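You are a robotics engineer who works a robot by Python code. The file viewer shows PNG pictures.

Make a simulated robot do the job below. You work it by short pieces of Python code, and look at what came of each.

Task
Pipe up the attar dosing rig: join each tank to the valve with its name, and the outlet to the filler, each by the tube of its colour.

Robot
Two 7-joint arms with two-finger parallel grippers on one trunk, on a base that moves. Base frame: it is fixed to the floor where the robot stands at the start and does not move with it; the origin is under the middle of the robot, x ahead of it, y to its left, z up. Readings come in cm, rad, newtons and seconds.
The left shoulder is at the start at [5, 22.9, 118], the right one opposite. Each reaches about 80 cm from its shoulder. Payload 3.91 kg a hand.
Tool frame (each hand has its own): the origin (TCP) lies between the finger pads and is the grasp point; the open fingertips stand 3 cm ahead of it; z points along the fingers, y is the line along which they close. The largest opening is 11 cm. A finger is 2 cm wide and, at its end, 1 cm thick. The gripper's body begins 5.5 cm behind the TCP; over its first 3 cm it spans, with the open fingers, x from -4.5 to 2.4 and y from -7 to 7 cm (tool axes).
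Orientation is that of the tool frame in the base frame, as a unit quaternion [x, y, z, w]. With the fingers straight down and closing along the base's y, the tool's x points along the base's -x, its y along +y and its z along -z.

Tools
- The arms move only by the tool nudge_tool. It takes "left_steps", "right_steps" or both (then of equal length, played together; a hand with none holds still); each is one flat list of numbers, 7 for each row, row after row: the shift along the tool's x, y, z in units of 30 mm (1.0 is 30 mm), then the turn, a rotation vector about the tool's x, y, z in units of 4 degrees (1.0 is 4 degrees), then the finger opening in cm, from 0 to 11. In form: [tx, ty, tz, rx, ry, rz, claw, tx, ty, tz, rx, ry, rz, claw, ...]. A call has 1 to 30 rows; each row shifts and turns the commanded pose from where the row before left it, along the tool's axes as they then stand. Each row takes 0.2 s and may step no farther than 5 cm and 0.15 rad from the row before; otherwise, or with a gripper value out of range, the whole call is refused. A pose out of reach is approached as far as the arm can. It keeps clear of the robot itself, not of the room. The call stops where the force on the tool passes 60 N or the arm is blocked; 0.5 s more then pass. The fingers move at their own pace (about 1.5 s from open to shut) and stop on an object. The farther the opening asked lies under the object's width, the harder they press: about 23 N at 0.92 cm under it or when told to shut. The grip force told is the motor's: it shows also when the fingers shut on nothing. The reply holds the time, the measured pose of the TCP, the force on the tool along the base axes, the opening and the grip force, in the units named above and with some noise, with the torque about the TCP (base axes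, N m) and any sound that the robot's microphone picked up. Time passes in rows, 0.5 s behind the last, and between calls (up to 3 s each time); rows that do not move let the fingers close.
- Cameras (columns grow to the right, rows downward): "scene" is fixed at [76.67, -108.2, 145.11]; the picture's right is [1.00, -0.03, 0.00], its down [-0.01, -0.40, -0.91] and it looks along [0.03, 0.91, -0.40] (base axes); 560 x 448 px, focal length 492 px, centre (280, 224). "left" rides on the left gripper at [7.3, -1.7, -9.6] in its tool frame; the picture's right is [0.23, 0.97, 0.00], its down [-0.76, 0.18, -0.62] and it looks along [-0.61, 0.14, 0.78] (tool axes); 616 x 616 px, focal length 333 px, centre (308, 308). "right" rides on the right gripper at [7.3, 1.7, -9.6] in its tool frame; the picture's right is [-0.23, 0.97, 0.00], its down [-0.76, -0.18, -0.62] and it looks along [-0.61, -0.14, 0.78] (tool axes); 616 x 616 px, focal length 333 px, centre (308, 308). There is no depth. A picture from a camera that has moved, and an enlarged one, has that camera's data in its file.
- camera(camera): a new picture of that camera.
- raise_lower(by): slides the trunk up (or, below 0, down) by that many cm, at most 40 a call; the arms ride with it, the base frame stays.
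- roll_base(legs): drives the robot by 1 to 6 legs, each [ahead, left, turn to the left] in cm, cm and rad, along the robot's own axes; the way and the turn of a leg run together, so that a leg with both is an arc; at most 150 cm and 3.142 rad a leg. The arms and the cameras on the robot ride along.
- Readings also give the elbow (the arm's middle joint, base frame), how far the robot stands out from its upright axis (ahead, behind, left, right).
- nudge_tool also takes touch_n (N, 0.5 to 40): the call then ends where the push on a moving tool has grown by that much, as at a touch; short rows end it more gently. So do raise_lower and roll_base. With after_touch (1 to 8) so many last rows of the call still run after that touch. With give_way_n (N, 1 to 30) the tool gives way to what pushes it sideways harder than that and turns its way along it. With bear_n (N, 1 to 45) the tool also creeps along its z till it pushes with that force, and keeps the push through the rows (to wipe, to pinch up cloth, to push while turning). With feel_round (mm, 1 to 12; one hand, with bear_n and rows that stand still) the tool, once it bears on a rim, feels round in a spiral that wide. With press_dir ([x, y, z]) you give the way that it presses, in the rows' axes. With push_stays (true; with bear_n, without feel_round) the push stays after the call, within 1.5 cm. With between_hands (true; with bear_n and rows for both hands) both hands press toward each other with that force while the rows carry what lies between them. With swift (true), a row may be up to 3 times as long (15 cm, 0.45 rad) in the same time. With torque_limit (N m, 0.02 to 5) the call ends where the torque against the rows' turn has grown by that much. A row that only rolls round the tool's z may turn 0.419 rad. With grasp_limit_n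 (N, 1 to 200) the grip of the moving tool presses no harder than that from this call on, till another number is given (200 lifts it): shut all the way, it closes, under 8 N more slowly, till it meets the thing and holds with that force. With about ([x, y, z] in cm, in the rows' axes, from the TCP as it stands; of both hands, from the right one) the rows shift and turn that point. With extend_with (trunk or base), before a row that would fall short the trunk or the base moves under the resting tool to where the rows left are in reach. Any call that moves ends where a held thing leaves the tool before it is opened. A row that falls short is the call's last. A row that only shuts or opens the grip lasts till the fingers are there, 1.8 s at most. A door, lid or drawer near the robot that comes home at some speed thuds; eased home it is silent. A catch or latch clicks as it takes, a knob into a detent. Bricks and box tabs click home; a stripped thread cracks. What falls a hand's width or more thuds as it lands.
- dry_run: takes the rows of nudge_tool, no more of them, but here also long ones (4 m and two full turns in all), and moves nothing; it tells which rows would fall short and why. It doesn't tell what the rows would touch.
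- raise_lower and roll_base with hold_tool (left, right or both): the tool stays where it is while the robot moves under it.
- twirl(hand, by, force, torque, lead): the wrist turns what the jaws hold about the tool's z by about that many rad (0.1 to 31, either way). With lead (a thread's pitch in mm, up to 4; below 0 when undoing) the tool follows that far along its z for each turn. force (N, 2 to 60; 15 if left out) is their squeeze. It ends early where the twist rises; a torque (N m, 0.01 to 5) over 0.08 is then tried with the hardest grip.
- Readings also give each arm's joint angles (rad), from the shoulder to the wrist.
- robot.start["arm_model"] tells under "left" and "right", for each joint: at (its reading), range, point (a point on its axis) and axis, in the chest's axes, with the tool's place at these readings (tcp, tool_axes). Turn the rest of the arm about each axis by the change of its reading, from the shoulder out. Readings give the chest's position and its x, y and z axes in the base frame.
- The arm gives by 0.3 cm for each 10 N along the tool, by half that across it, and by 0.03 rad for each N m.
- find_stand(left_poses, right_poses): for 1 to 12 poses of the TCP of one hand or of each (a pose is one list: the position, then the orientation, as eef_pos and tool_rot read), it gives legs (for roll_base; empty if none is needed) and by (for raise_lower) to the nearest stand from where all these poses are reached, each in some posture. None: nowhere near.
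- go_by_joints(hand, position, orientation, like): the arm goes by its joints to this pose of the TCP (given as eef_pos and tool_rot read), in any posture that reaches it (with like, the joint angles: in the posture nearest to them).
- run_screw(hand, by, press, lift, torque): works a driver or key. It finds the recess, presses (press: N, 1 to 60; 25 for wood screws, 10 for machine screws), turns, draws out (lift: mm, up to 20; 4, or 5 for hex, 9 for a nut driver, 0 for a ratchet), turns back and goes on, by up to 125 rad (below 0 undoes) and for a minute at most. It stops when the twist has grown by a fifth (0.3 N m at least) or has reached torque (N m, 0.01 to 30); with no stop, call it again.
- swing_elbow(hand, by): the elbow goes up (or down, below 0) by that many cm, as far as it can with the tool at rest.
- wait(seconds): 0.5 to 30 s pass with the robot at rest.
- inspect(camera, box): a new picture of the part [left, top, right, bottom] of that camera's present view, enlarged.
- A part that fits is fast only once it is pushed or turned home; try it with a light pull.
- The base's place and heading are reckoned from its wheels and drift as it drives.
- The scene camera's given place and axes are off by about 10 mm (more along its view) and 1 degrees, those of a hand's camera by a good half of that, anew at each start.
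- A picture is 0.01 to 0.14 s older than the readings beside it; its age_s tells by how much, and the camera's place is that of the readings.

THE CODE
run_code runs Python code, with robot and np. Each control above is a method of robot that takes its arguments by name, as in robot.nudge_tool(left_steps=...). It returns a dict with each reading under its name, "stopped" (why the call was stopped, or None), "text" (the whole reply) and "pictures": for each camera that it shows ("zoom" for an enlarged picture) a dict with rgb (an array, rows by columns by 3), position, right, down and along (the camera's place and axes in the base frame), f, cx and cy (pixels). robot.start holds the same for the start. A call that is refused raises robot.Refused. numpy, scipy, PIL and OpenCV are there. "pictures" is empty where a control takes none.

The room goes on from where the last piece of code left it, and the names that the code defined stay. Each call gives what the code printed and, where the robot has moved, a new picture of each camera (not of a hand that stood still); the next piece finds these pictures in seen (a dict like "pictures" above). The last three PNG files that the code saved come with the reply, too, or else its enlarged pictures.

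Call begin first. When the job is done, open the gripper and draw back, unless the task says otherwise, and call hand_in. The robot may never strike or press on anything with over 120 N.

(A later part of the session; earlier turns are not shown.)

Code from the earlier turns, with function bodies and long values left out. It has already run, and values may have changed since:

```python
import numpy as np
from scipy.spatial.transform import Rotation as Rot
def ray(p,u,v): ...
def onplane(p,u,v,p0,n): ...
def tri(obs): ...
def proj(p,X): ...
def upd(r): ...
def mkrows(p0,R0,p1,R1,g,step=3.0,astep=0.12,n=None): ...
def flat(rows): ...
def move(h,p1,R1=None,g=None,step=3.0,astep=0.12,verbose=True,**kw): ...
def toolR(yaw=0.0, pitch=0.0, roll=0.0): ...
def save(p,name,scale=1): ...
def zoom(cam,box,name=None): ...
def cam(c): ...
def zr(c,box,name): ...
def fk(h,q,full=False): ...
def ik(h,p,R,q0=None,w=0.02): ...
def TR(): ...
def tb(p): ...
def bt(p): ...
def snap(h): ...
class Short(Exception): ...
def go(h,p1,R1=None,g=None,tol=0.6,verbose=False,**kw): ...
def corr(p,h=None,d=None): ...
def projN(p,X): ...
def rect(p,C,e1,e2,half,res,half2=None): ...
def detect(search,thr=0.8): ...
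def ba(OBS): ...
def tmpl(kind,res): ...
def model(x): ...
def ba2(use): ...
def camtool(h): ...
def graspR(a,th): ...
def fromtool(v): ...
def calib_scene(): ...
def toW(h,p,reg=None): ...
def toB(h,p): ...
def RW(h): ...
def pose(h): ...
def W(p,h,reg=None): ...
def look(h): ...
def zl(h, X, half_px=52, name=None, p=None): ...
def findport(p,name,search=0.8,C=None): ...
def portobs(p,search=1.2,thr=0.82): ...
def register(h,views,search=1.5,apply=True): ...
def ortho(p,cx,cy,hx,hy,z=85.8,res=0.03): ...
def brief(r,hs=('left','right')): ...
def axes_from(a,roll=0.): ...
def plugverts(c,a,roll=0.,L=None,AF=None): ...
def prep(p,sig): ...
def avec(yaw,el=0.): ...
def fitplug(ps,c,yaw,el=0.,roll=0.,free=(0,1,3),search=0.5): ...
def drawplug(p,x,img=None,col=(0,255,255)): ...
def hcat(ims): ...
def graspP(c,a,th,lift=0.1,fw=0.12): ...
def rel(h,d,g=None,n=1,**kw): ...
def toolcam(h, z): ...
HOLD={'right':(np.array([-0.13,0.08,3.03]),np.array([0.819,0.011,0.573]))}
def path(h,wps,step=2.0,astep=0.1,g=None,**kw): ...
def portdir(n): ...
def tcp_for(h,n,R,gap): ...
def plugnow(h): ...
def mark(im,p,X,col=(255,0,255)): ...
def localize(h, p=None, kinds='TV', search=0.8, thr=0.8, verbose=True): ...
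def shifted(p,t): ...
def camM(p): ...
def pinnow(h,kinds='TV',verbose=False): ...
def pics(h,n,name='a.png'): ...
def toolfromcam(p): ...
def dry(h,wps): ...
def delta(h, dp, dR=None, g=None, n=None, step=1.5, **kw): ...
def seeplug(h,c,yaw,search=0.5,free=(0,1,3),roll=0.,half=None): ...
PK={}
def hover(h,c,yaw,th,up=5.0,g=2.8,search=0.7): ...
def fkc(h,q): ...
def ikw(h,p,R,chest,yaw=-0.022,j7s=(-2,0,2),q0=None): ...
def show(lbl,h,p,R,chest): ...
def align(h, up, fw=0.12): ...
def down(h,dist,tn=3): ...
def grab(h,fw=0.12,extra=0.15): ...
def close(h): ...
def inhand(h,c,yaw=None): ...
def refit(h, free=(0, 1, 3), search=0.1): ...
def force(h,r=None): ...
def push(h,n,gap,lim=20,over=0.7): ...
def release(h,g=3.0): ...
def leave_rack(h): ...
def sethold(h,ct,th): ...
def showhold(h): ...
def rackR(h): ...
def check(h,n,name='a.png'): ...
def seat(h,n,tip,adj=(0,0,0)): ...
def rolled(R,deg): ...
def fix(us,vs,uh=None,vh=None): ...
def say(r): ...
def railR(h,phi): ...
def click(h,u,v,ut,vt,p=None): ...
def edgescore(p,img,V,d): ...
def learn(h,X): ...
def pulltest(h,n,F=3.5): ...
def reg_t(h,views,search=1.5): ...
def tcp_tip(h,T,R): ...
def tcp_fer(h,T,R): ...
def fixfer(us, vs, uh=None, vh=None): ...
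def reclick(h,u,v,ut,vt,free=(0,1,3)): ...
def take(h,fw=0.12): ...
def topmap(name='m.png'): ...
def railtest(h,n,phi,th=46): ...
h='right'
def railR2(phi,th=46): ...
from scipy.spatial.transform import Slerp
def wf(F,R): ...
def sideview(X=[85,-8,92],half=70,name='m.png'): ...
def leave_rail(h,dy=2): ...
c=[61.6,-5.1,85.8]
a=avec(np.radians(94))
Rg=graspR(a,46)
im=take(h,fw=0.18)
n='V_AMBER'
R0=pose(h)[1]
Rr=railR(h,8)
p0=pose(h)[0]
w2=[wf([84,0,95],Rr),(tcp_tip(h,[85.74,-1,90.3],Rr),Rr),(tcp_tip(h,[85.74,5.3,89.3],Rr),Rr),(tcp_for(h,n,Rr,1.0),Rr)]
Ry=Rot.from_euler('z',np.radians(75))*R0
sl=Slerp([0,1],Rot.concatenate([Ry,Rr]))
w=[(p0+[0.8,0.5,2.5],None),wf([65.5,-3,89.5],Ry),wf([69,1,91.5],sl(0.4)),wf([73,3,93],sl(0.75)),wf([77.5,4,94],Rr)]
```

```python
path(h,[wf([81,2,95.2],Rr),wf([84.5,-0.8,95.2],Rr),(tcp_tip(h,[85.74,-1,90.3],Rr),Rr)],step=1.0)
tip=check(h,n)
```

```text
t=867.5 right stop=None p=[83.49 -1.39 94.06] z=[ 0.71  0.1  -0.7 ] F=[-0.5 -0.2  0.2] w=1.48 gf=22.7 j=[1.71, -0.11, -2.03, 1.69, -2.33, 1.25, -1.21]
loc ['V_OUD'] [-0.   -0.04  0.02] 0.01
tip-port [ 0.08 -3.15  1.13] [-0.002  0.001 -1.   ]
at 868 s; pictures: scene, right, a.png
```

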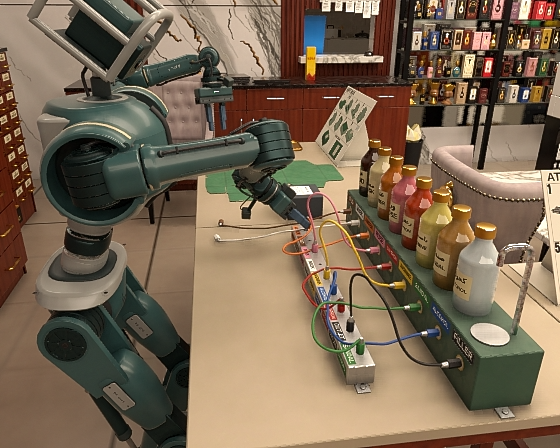

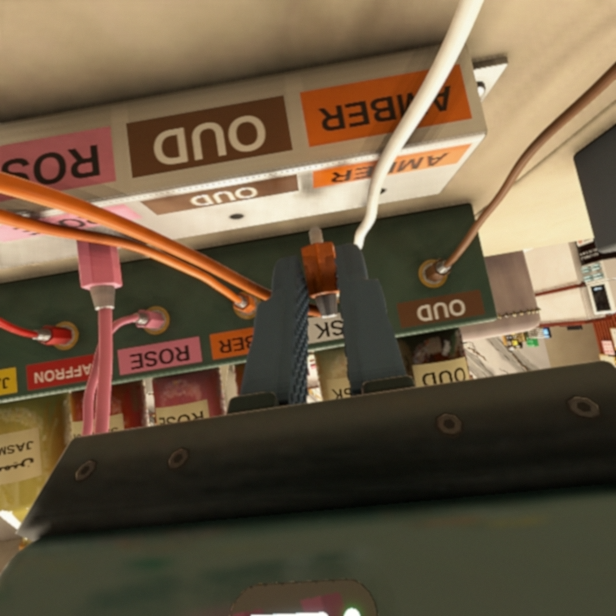

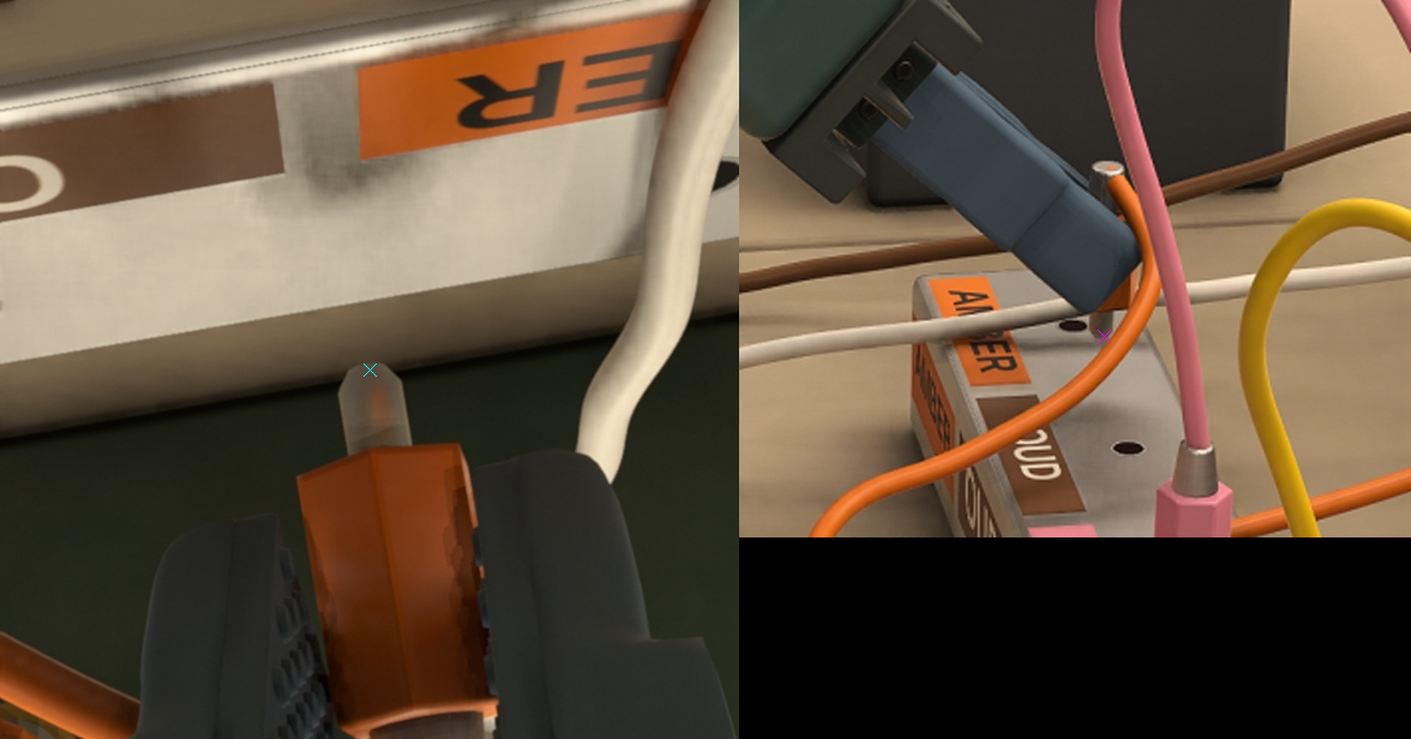

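```python
tip=fix(1101,338,368,369);learn(h,tip)
r=delta(h,[85.74-tip[0],0,89.29-tip[2]],n=3,touch_n=5);print(r['stopped'])
r=delta(h,[0,6.6,0],n=14,touch_n=5);print(r['stopped'],force(h).round(1))
r=delta(h,[0,-3.4,0.7],n=6)
tip=check(h,n)
```

```text
fixed [-0.07 -0.03 -0.01] [0.02 0.02]
None
None [-0.8  0.2  0.5]
loc ['V_AMBER'] [-0.06  0.08 -0.16] 0.03
tip-port [0.02 0.2  0.99] [-0.002  0.001 -1.   ]
at 874 s; pictures: scene, right, a.png
```

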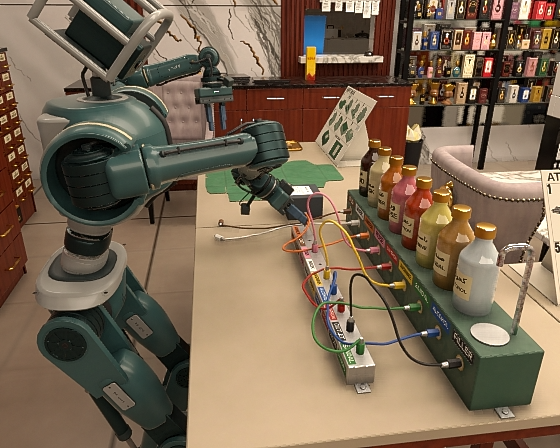

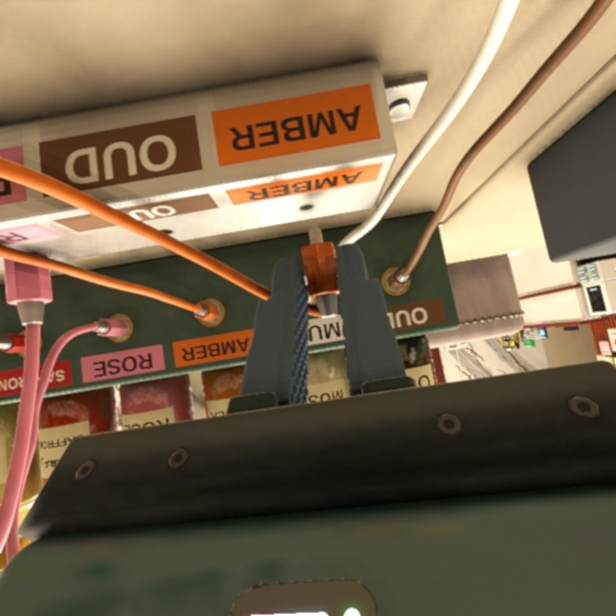

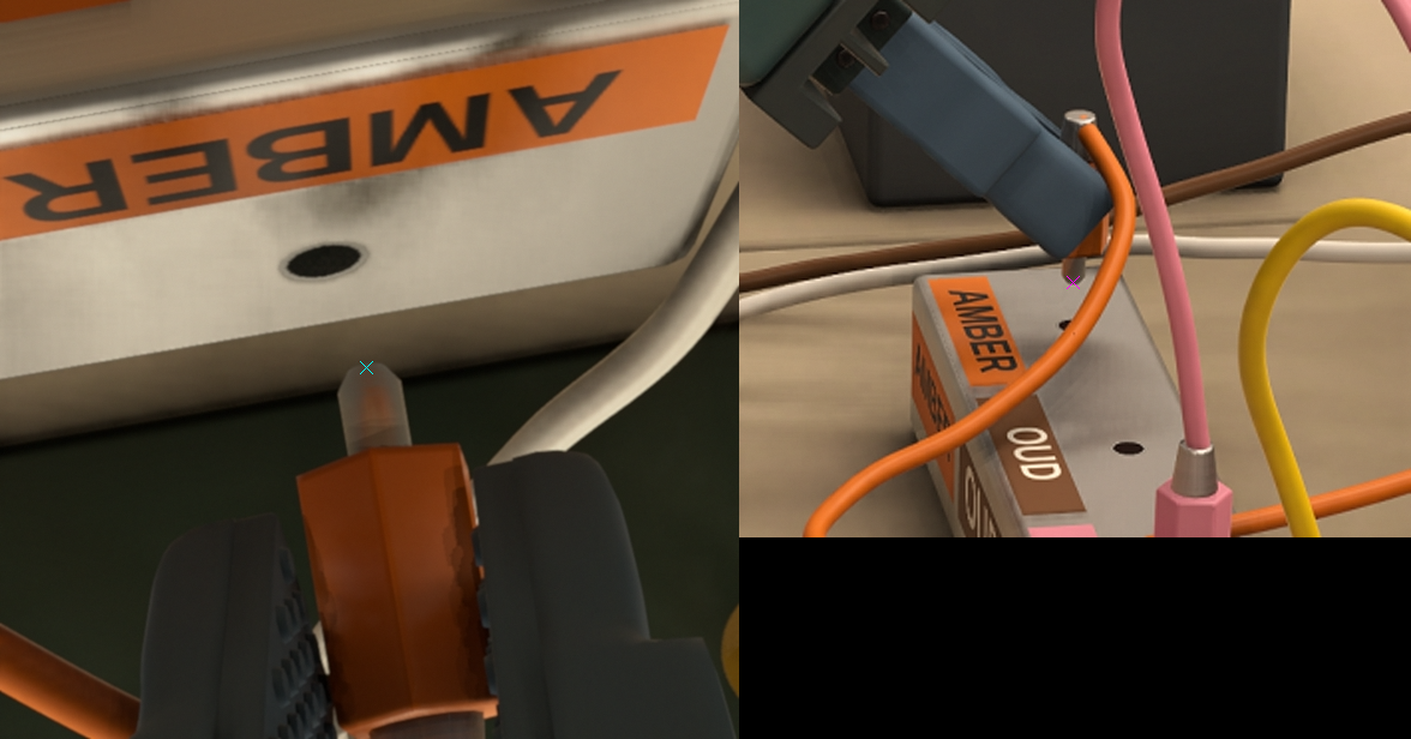

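```python
tip=fix(1073,283,367,368)
if seat(h,n,tip): leave_rail(h,0)
z=sideview([82,-2,91],55)
```

```text
fixed [-0.02 -0.01 -0.  ] [0.01 0.01]
travel 1.38 (seat at 1.37) F=[-0.4  2.8 11.4]
  >> heard: snap
pull 5.1 N, moved 0.05
V_AMBER seated
t=886.4 right stop=None p=[ 77.44   1.73 102.88] z=[ 0.71  0.1  -0.7 ] F=[ 0.6 -0.7  0.1] w=2.37 gf=0.1 j=[1.86, -0.17, -1.82, 1.8, -2.14, 1.44, -1.21]
at 886 s; pictures: scene, right, a.png, m.png
```

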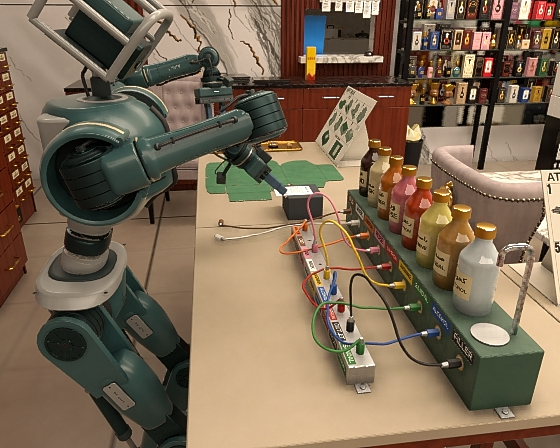

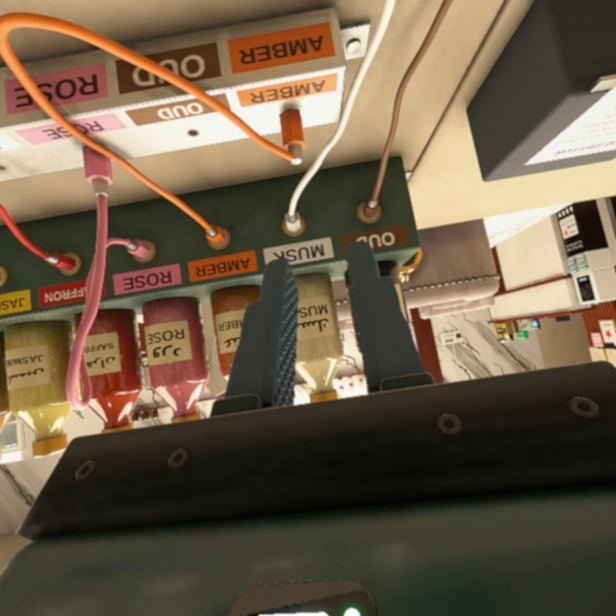

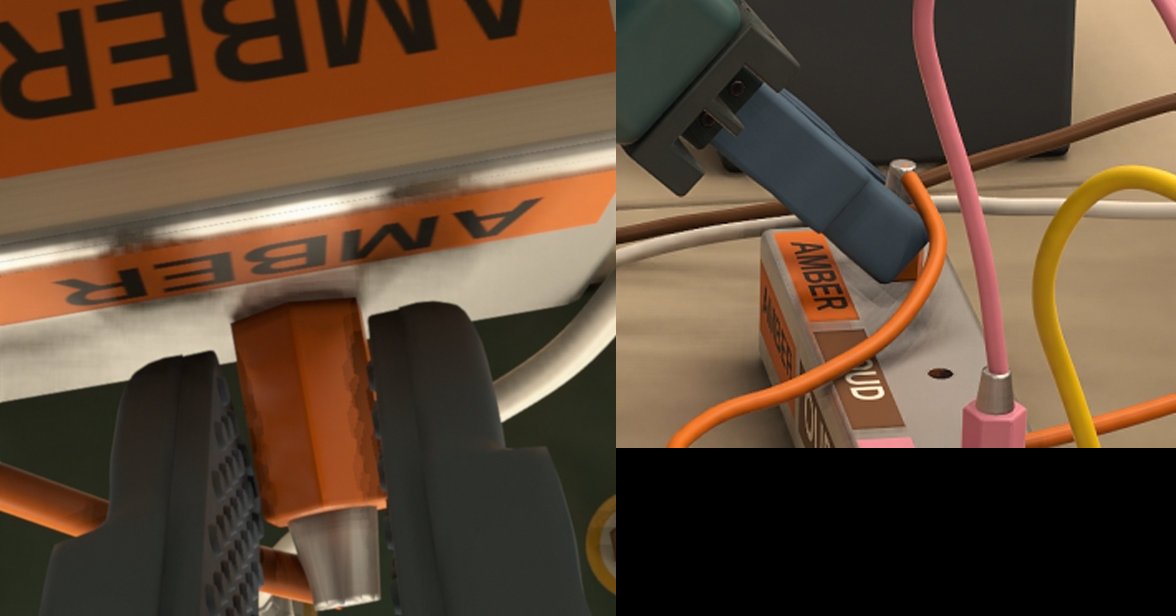

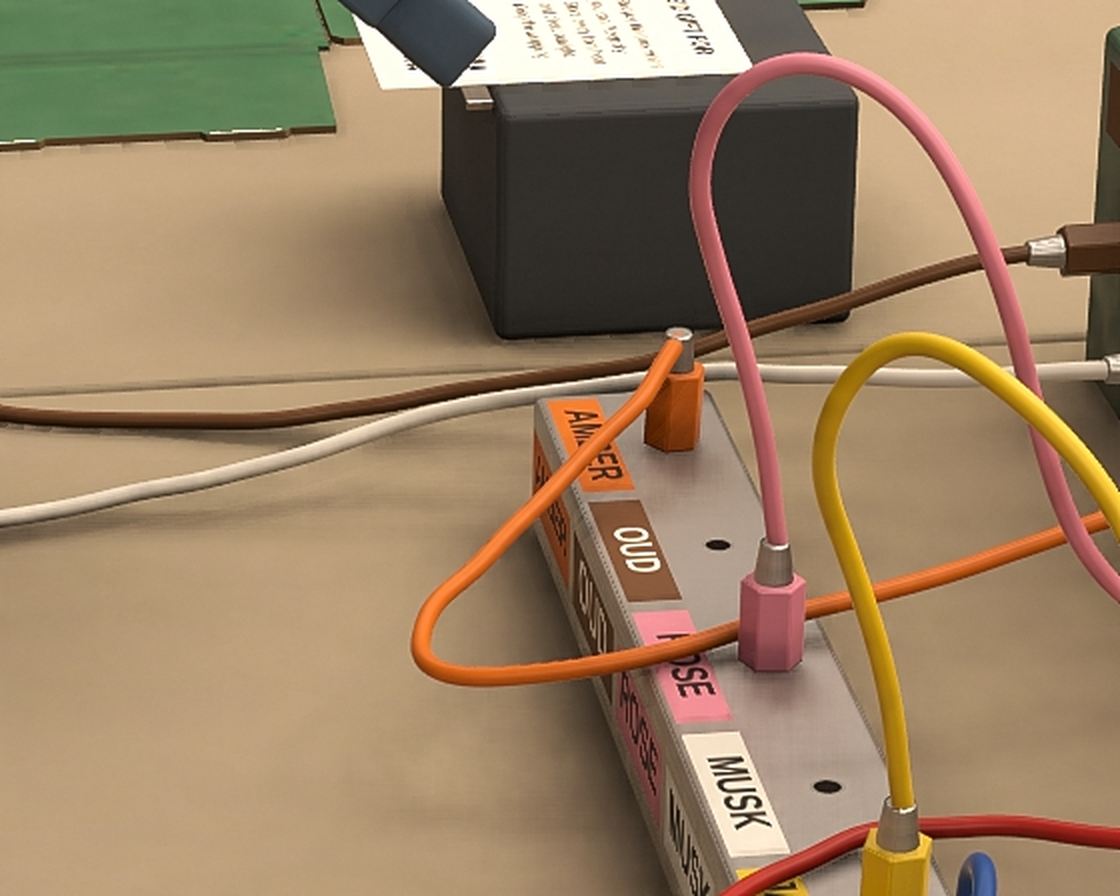

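```python
za=topmap()
c=[62.3,7.8,85.8];a=avec(np.radians(100));Rg=graspR(a,46)
sl=Slerp([0,1],Rot.concatenate([pose(h)[1],Rg]))
w=[([73,3,101],sl(0.35)),([67,5,97],sl(0.7)),([63,6,93],Rg)]
dry(h,w+[(graspP(c,a,46),None)])
path(h,w,step=2.0,astep=0.09,g=2.8)
im=hover(h,c,np.radians(100),46,up=3);save(im,'a.png')
```

```text
every row is in reach
t=891.9 right stop=None p=[63.24  6.01 92.95] z=[-0.11  0.68 -0.72] F=[-0.3  0.7 -0.4] w=2.75 gf=0.1 j=[1.04, 0.11, -1.5, 1.93, -2.06, 0.99, -0.02]
t=892.6 right stop=None p=[62.53  6.12 90.95] z=[-0.12  0.68 -0.72] F=[0.2 0.4 0.1] w=2.75 gf=0.0 j=[1.0, 0.12, -1.53, 1.92, -2.1, 0.96, -0.03]
plug [62.513  7.434 85.79   2.278] 5.93
at 893 s; pictures: scene, right, m.png, a.png
```

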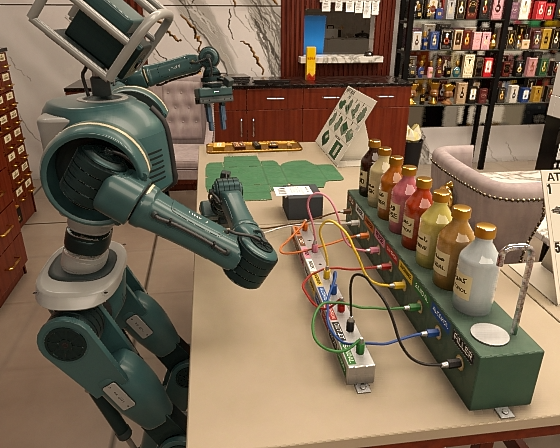

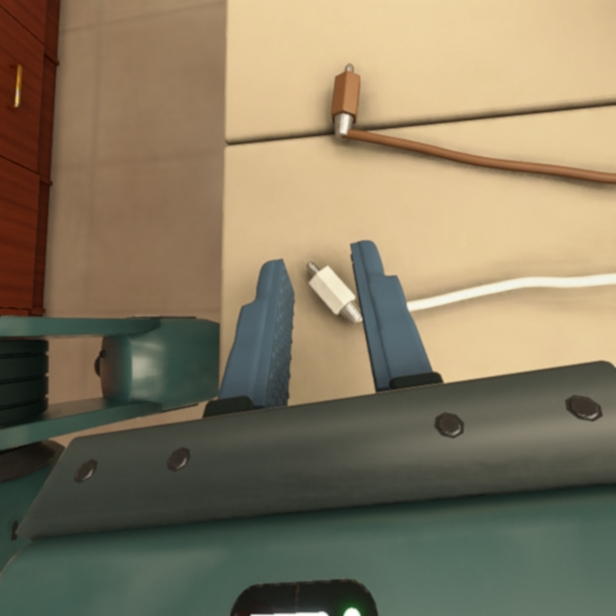

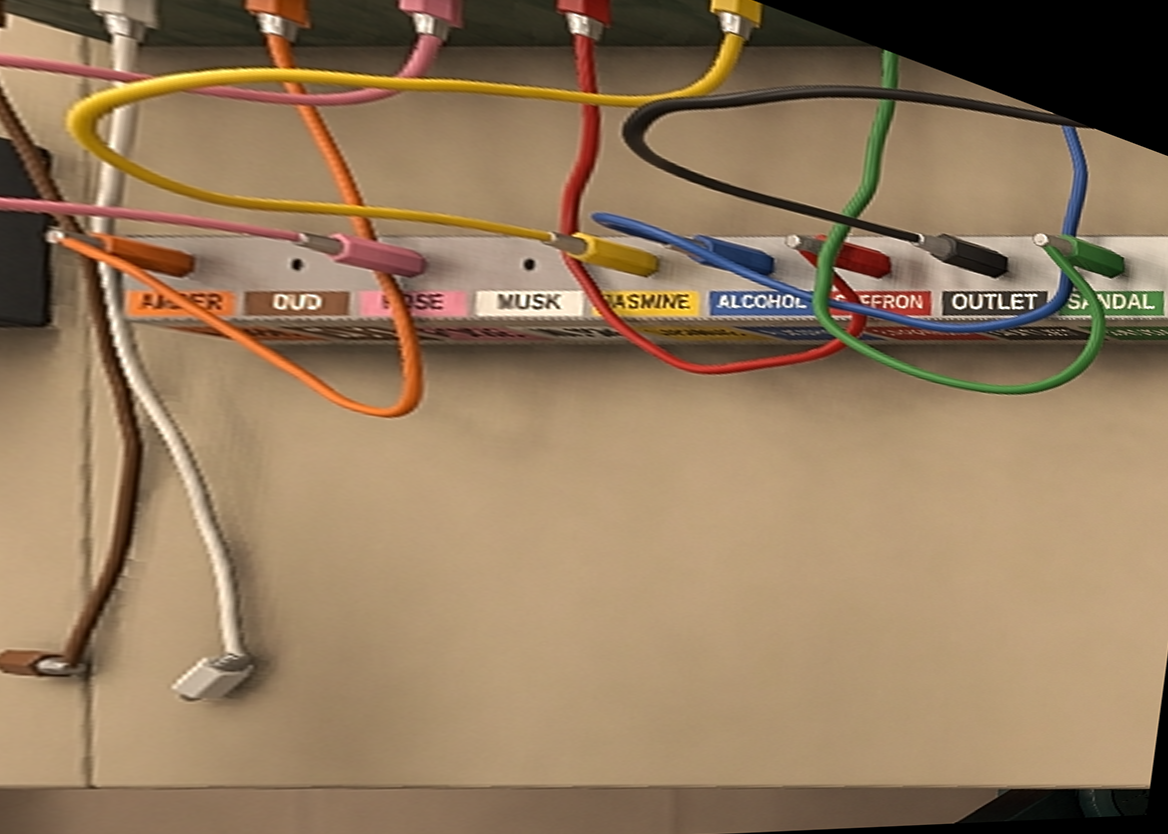

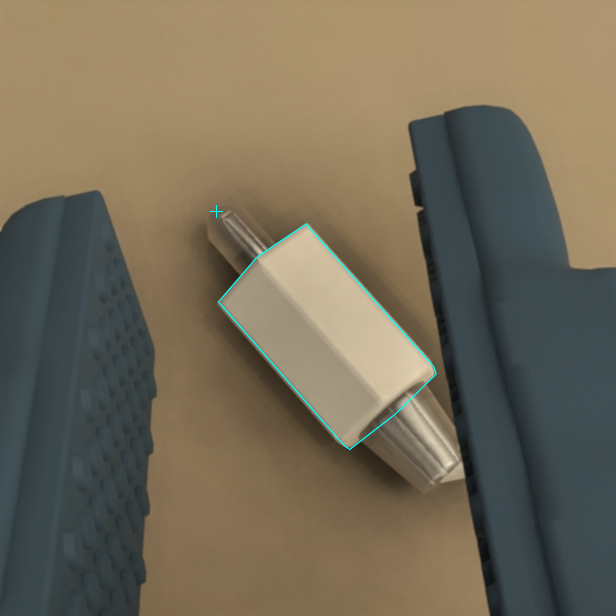

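```python
x=PK[h]['x'];im0=hover(h,[x[0],x[1],85.8],x[3],46,up=3,search=0.3)
im=take(h,fw=0.18);save(hcat([im0,im]),'b.png')
```

```text
t=894.0 right stop=None p=[63.79  6.08 90.99] z=[-0.46  0.53 -0.72] F=[-0.4 -0.1  0.2] w=2.75 gf=0.1 j=[1.08, 0.03, -1.49, 1.61, -1.49, 1.11, -0.89]
plug [62.645  7.362 85.79   2.273] 5.95
t=896.2 right stop=None p=[63.79  5.9  87.77] z=[-0.45  0.53 -0.72] F=[-0.7 -0.2  0. ] w=2.75 gf=0.0 j=[1.03, 0.03, -1.52, 1.56, -1.52, 1.08, -0.93]
open: tcp z 88.00 / 87.93 in tool [-0.1   0.04  2.97] [ 0.721 -0.002  0.693] 5.91
t=898.0 right stop=None p=[63.77  5.9  87.94] z=[-0.45  0.53 -0.72] F=[ 0.1 -0.1 -0.6] w=1.47 gf=22.9 j=[1.03, 0.03, -1.52, 1.56, -1.52, 1.08, -0.93]
at 898 s; pictures: scene, right, b.png
```

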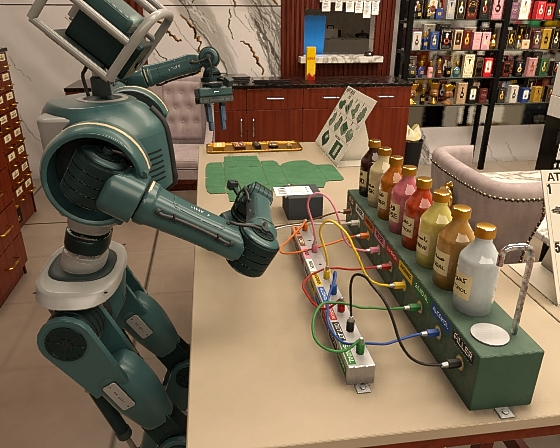

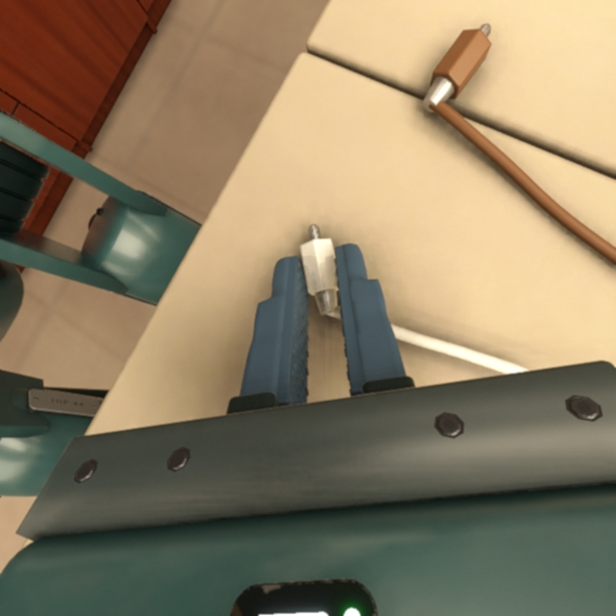

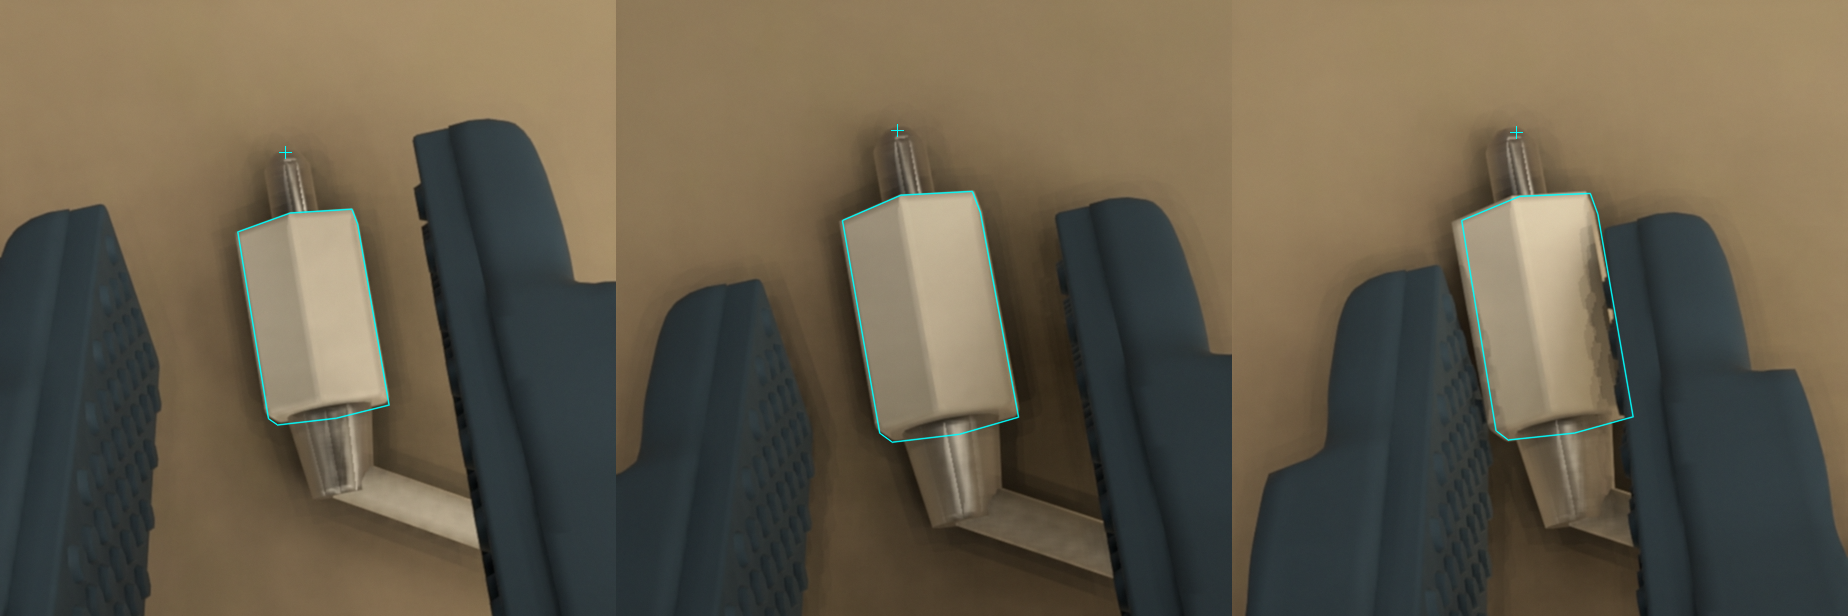

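```python
n='V_MUSK';p0=pose(h)[0];R90=graspR(avec(np.radians(90)),46);Rr=railR(h,5)
sl=Slerp([0,1],Rot.concatenate([R90,Rr]))
w=[(p0+[1.2,0.3,3],None),wf([67,6.5,97],graspR(avec(np.radians(110)),46)),wf([72,5.5,110],R90),wf([72,-3.5,110],R90)]
w2=[wf([71,-4.5,96],R90),wf([74,-10,95.5],sl(0.5)),wf([79,-15,95.5],Rr)]
w3=[wf([83.5,-17.5,95.5],Rr),(tcp_for(h,n,Rr,1.1),Rr)]
dry(h,w+w2+w3)
path(h,w,step=1.3,astep=0.08);robot.wait(seconds=0.5);z=sideview([82,-2,95],65)
```

```text
every row is in reach
t=904.1 right stop=None p=[ 71.9   -3.45 112.35] z=[ 0.    0.69 -0.72] F=[-0.5  0.1 -0.1] w=1.47 gf=23.2 j=[1.43, 0.36, -1.15, 2.01, -1.55, 1.2, 0.03]
at 905 s; pictures: scene, right, m.png
```

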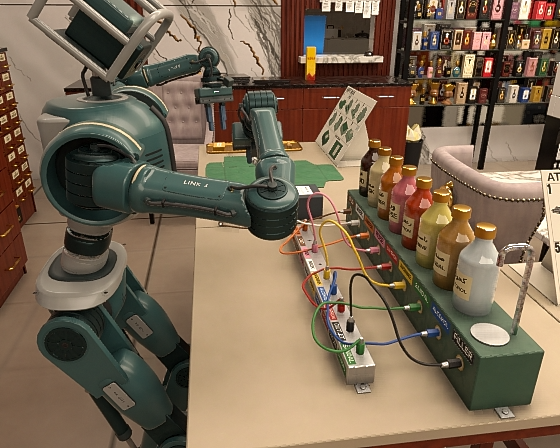

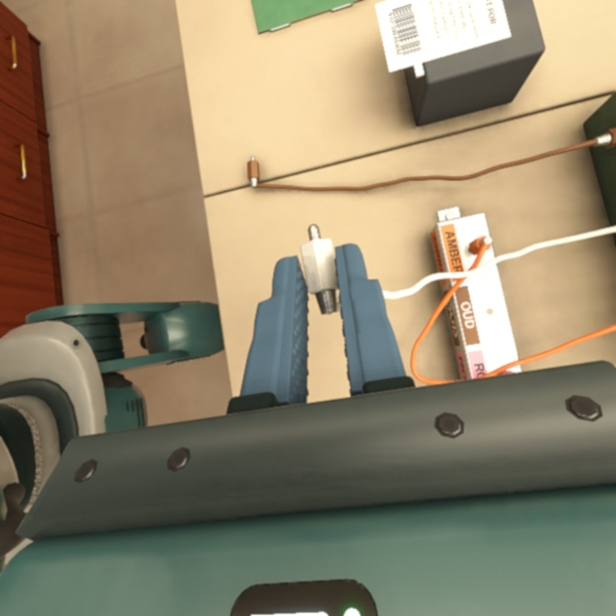

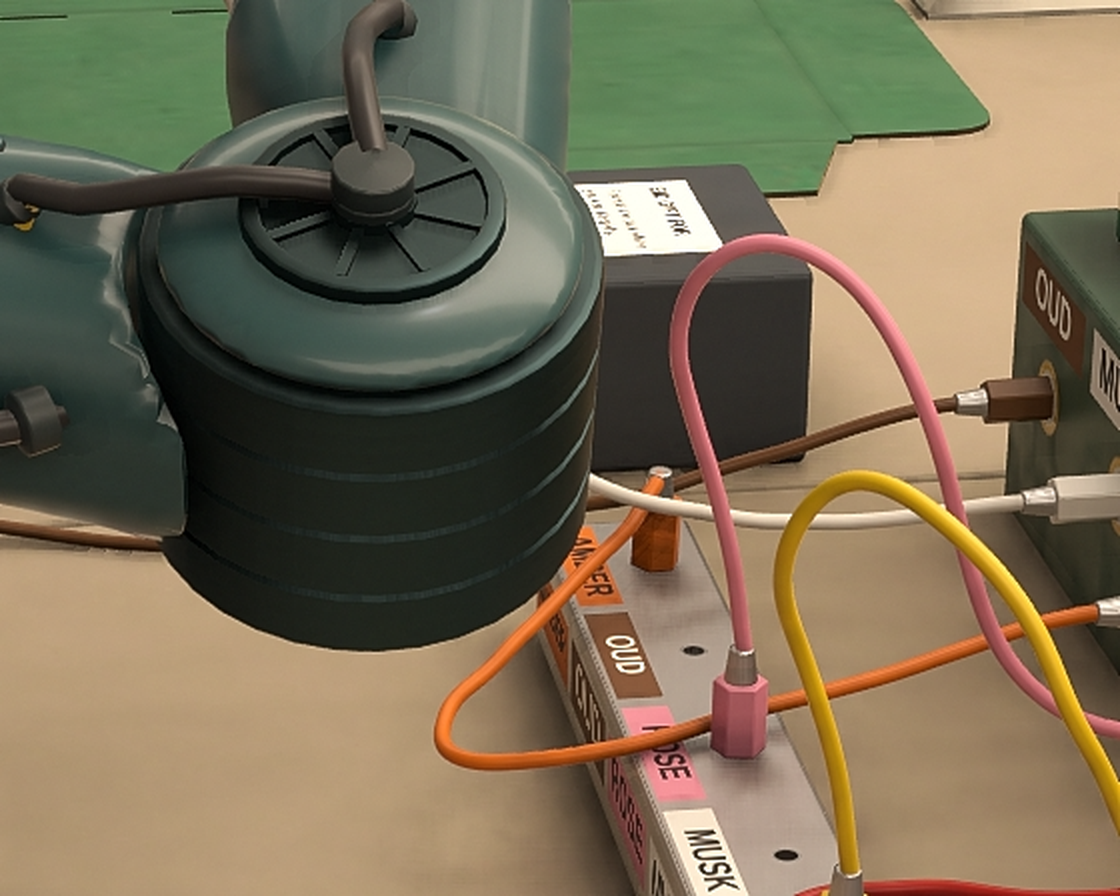

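```python
w2=[wf([70.5,-6.5,97],R90),wf([73.5,-11,95.5],sl(0.5)),wf([79,-15.5,95.5],Rr)]
dry(h,w2+w3)
path(h,w2,step=1.3,astep=0.08);robot.wait(seconds=0.5);z=sideview([82,-8,93],60)
```

```text
every row is in reach
t=913.3 right stop=None p=[ 76.58 -15.57  95.57] z=[ 0.72  0.05 -0.69] F=[ 0.1 -1.2  0.4] w=1.47 gf=23.0 j=[1.69, 0.32, -2.02, 2.27, -2.52, 1.5, -1.11]
at 914 s; pictures: scene, right, m.png
```

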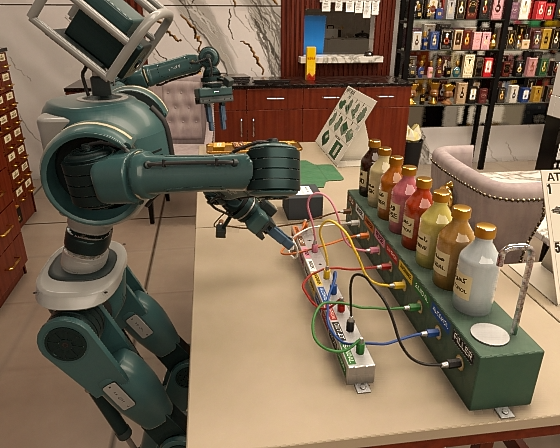

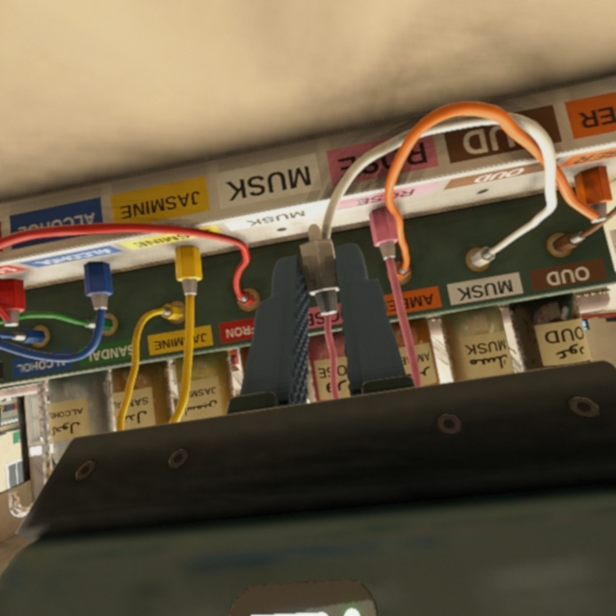

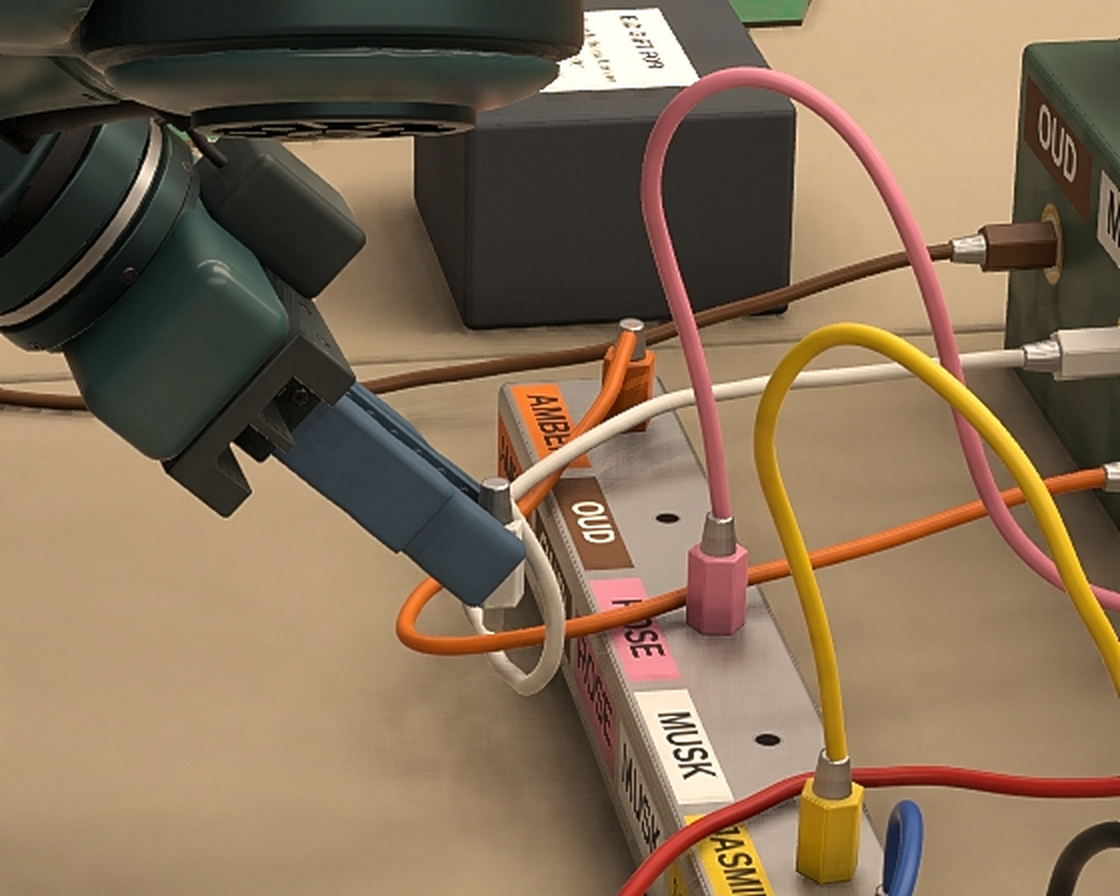

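```python
w=[wf([76,-14.5,96.5],railR(h,-12)),wf([73,-13.5,99],railR(h,-25)),wf([73,-13,102],railR(h,-30))]
dry(h,w)
path(h,w,step=0.8,astep=0.06,touch_n=4);robot.wait(seconds=0.5);print(force(h));z=sideview([80,-8,93],60)
```

```text
every row is in reach
t=918.5 right stop=None p=[ 71.06 -11.86 101.99] z=[ 0.62 -0.35 -0.7 ] F=[-0.5 -0.1  0.1] w=1.47 gf=22.9 j=[1.96, -0.12, -1.89, 2.08, -1.77, 1.78, -0.49]
[-0.52143974 -0.13453846  0.1       ]
at 919 s; pictures: scene, right, m.png
```

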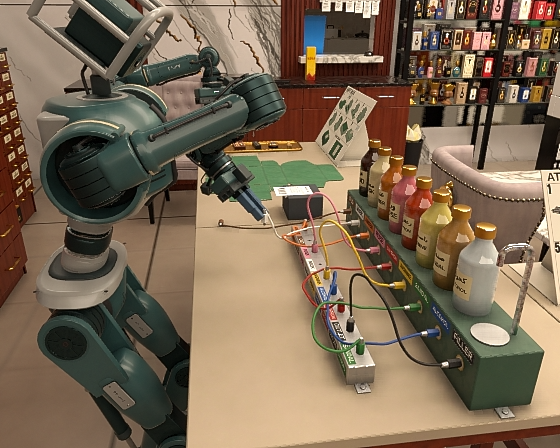

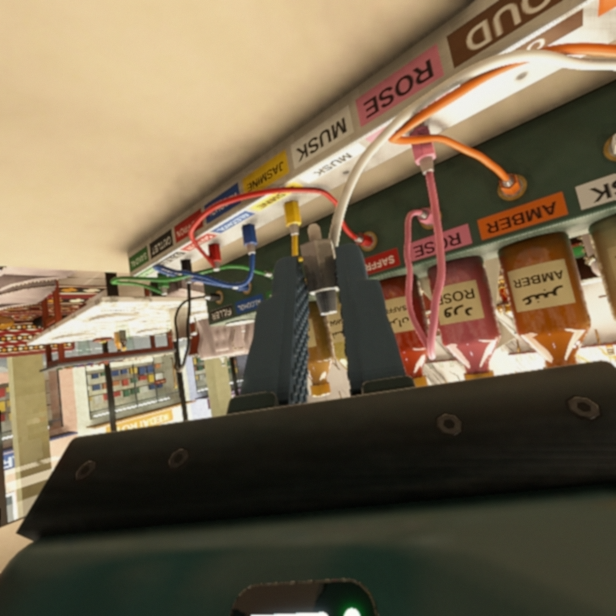

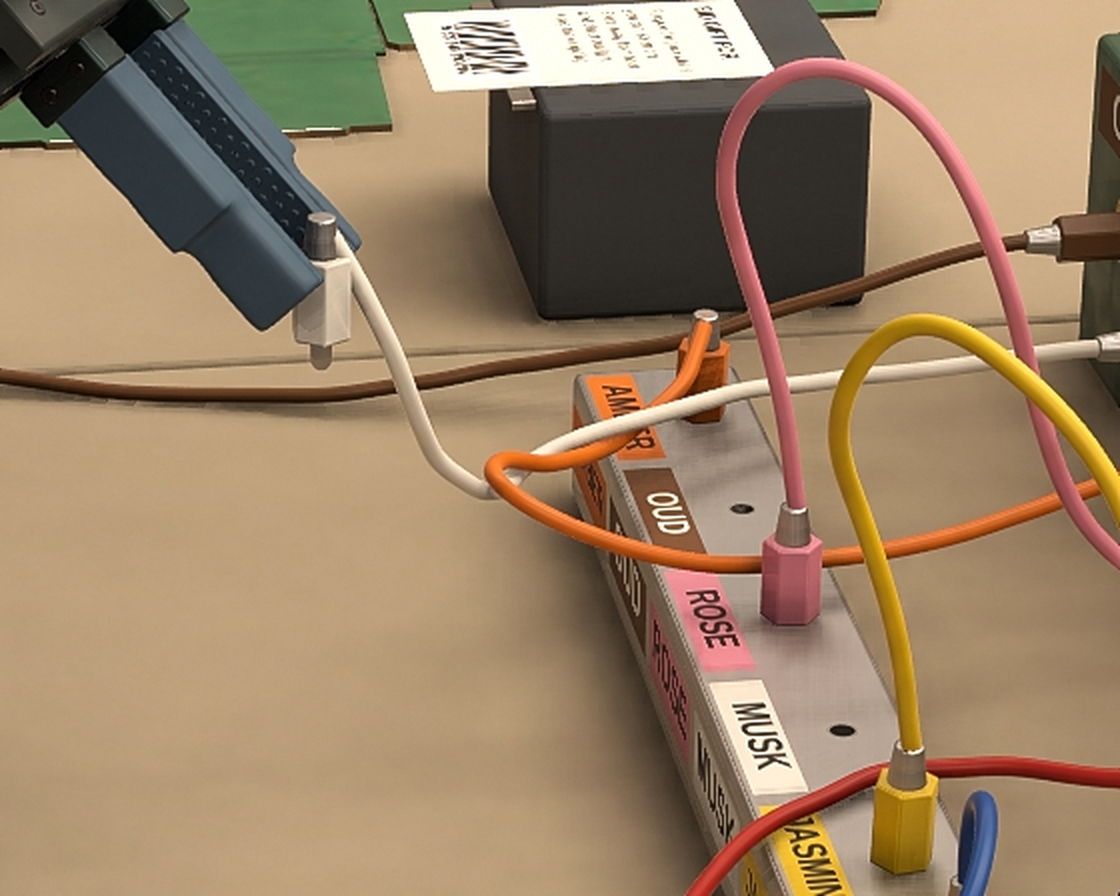

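```python
def tilt(R,deg):
    # pitch the plug back up about the closing axis
    return R*Rot.from_euler('y',deg,degrees=True)
Ra=railR(h,-40)
Rt=tilt(Ra,25)
if Rt.apply([0,0,1])[2]>Ra.apply([0,0,1])[2]: Rt=tilt(Ra,-25)
print(Rt.apply([0,0,1]),Rt.apply(HOLD[h][1]))
w=[wf([72,-9,105],Rt),wf([71,-6,106],Rt)]
w2=[wf([68.5,-9,102],Rt),wf([68.5,-14,98],Rt)]
dry(h,w+w2)
path(h,w,step=0.8,astep=0.06,touch_n=4);robot.wait(seconds=0.5);z=sideview([80,-8,93],60,'b.png')
path(h,w2,step=0.6,astep=0.06,touch_n=3);robot.wait(seconds=0.5);z=sideview([80,-8,93],60)
```

```text
[ 0.27032536 -0.23536034 -0.93355756] [-0.32137829  0.2744407  -0.90631027]
every row is in reach
t=923.0 right stop=None p=[ 69.38  -4.53 106.84] z=[ 0.27 -0.24 -0.93] F=[-0.   0.6  0.5] w=1.47 gf=23.0 j=[1.97, -0.13, -1.65, 1.77, -1.41, 1.69, -0.61]
t=928.7 right stop=None p=[ 66.56 -12.67  98.89] z=[ 0.27 -0.24 -0.93] F=[-0.4 -0.5 -0.6] w=1.47 gf=23.2 j=[1.87, 0.05, -1.82, 2.13, -1.58, 1.56, -0.42]
at 929 s; pictures: scene, right, b.png, m.png
```

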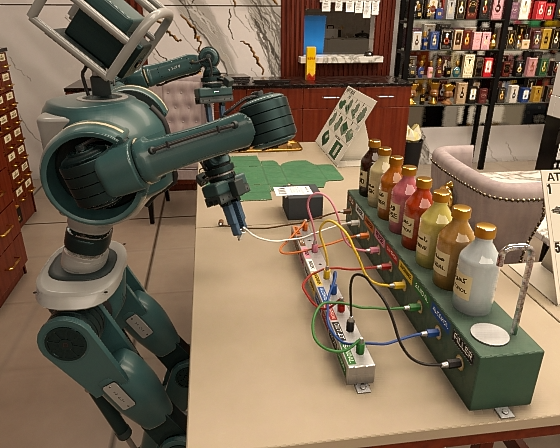

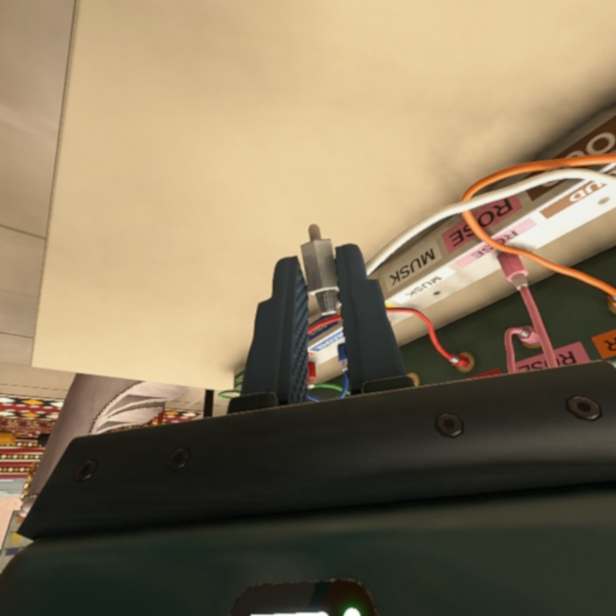

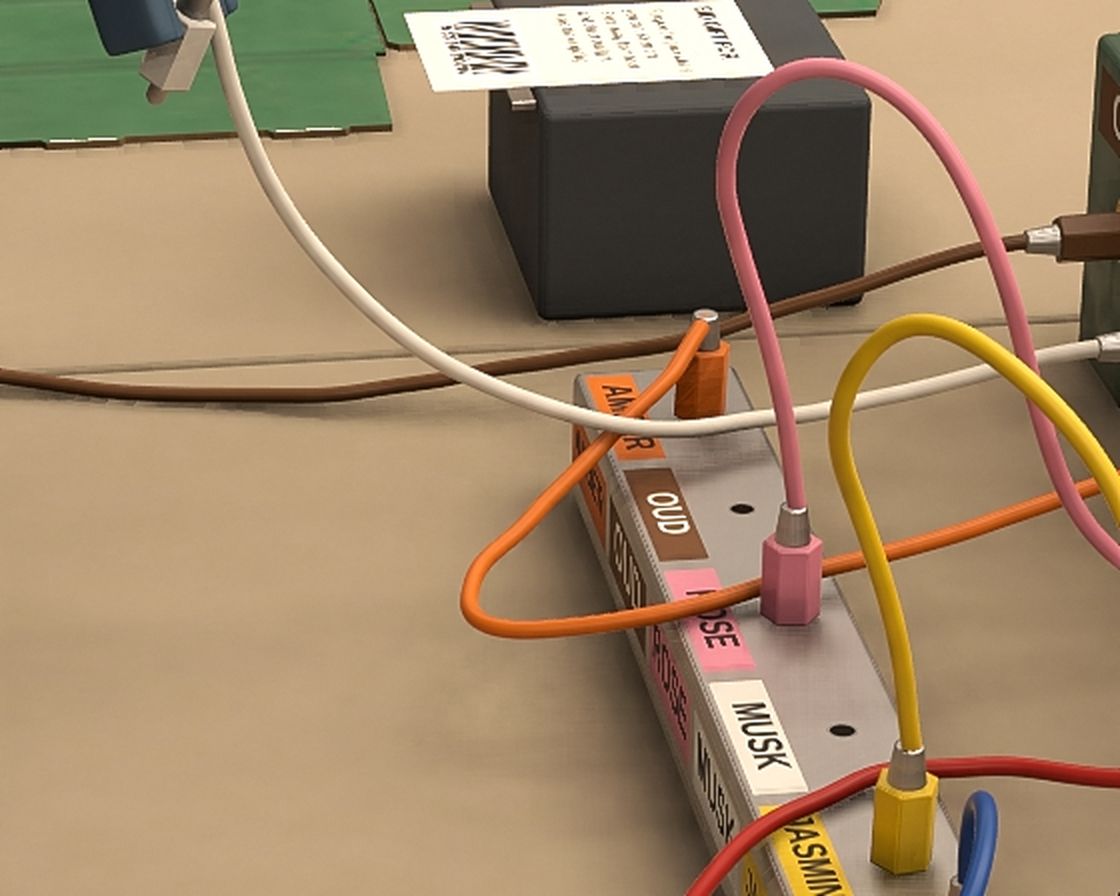

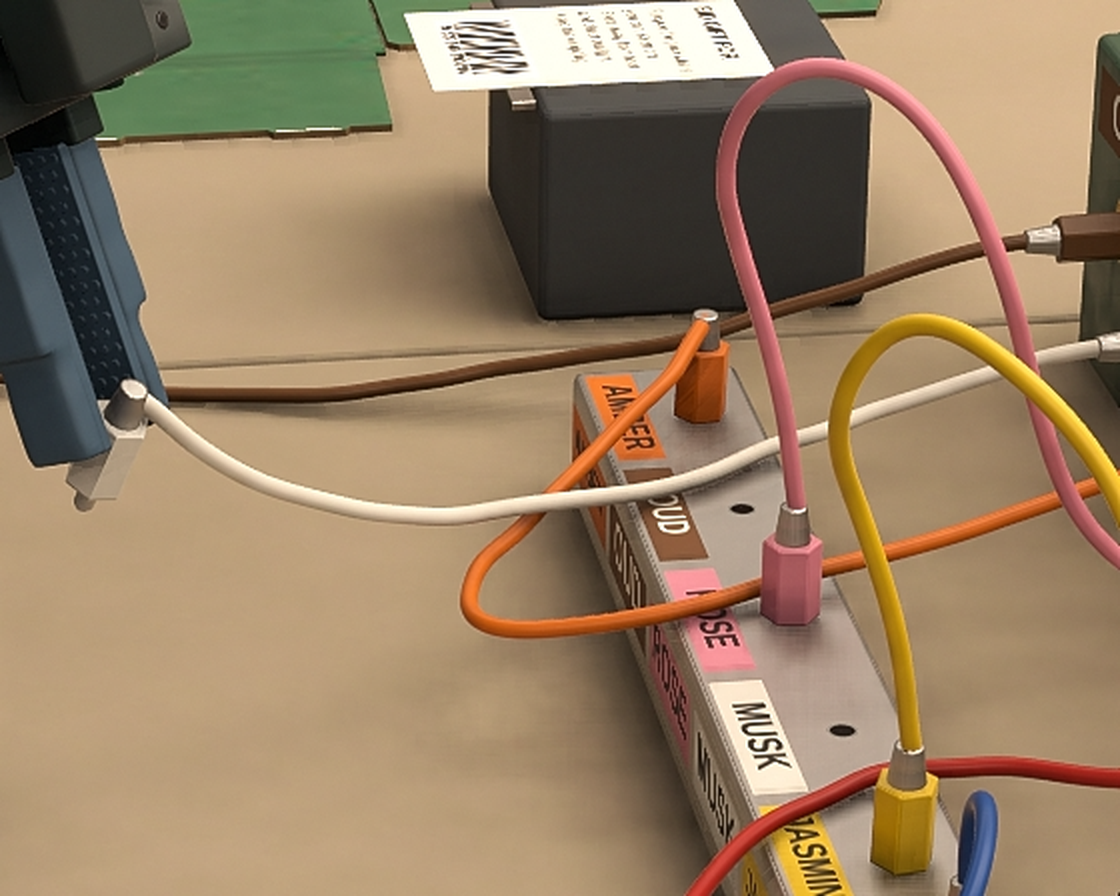

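```python
Rr=railR(h,0)
w=[wf([71,-18,96.5],Rt),wf([75,-21,95.5],railR(h,-35)),wf([79.5,-21.5,95.3],railR(h,-25))]
w2=[wf([83,-19,95.3],railR(h,-12)),(tcp_for(h,n,Rr,1.2),Rr)]
dry(h,w+w2)
path(h,w,step=0.8,astep=0.06,touch_n=4);robot.wait(seconds=0.5);z=sideview([82,-10,93],60)
```

```text
every row is in reach
t=935.3 right stop=None p=[ 77.33 -20.35  95.17] z=[ 0.65 -0.3  -0.69] F=[-0.6  0.2  0. ] w=1.47 gf=22.3 j=[1.94, 0.11, -2.24, 2.17, -2.12, 1.5, -0.58]
at 936 s; pictures: scene, right, m.png
```

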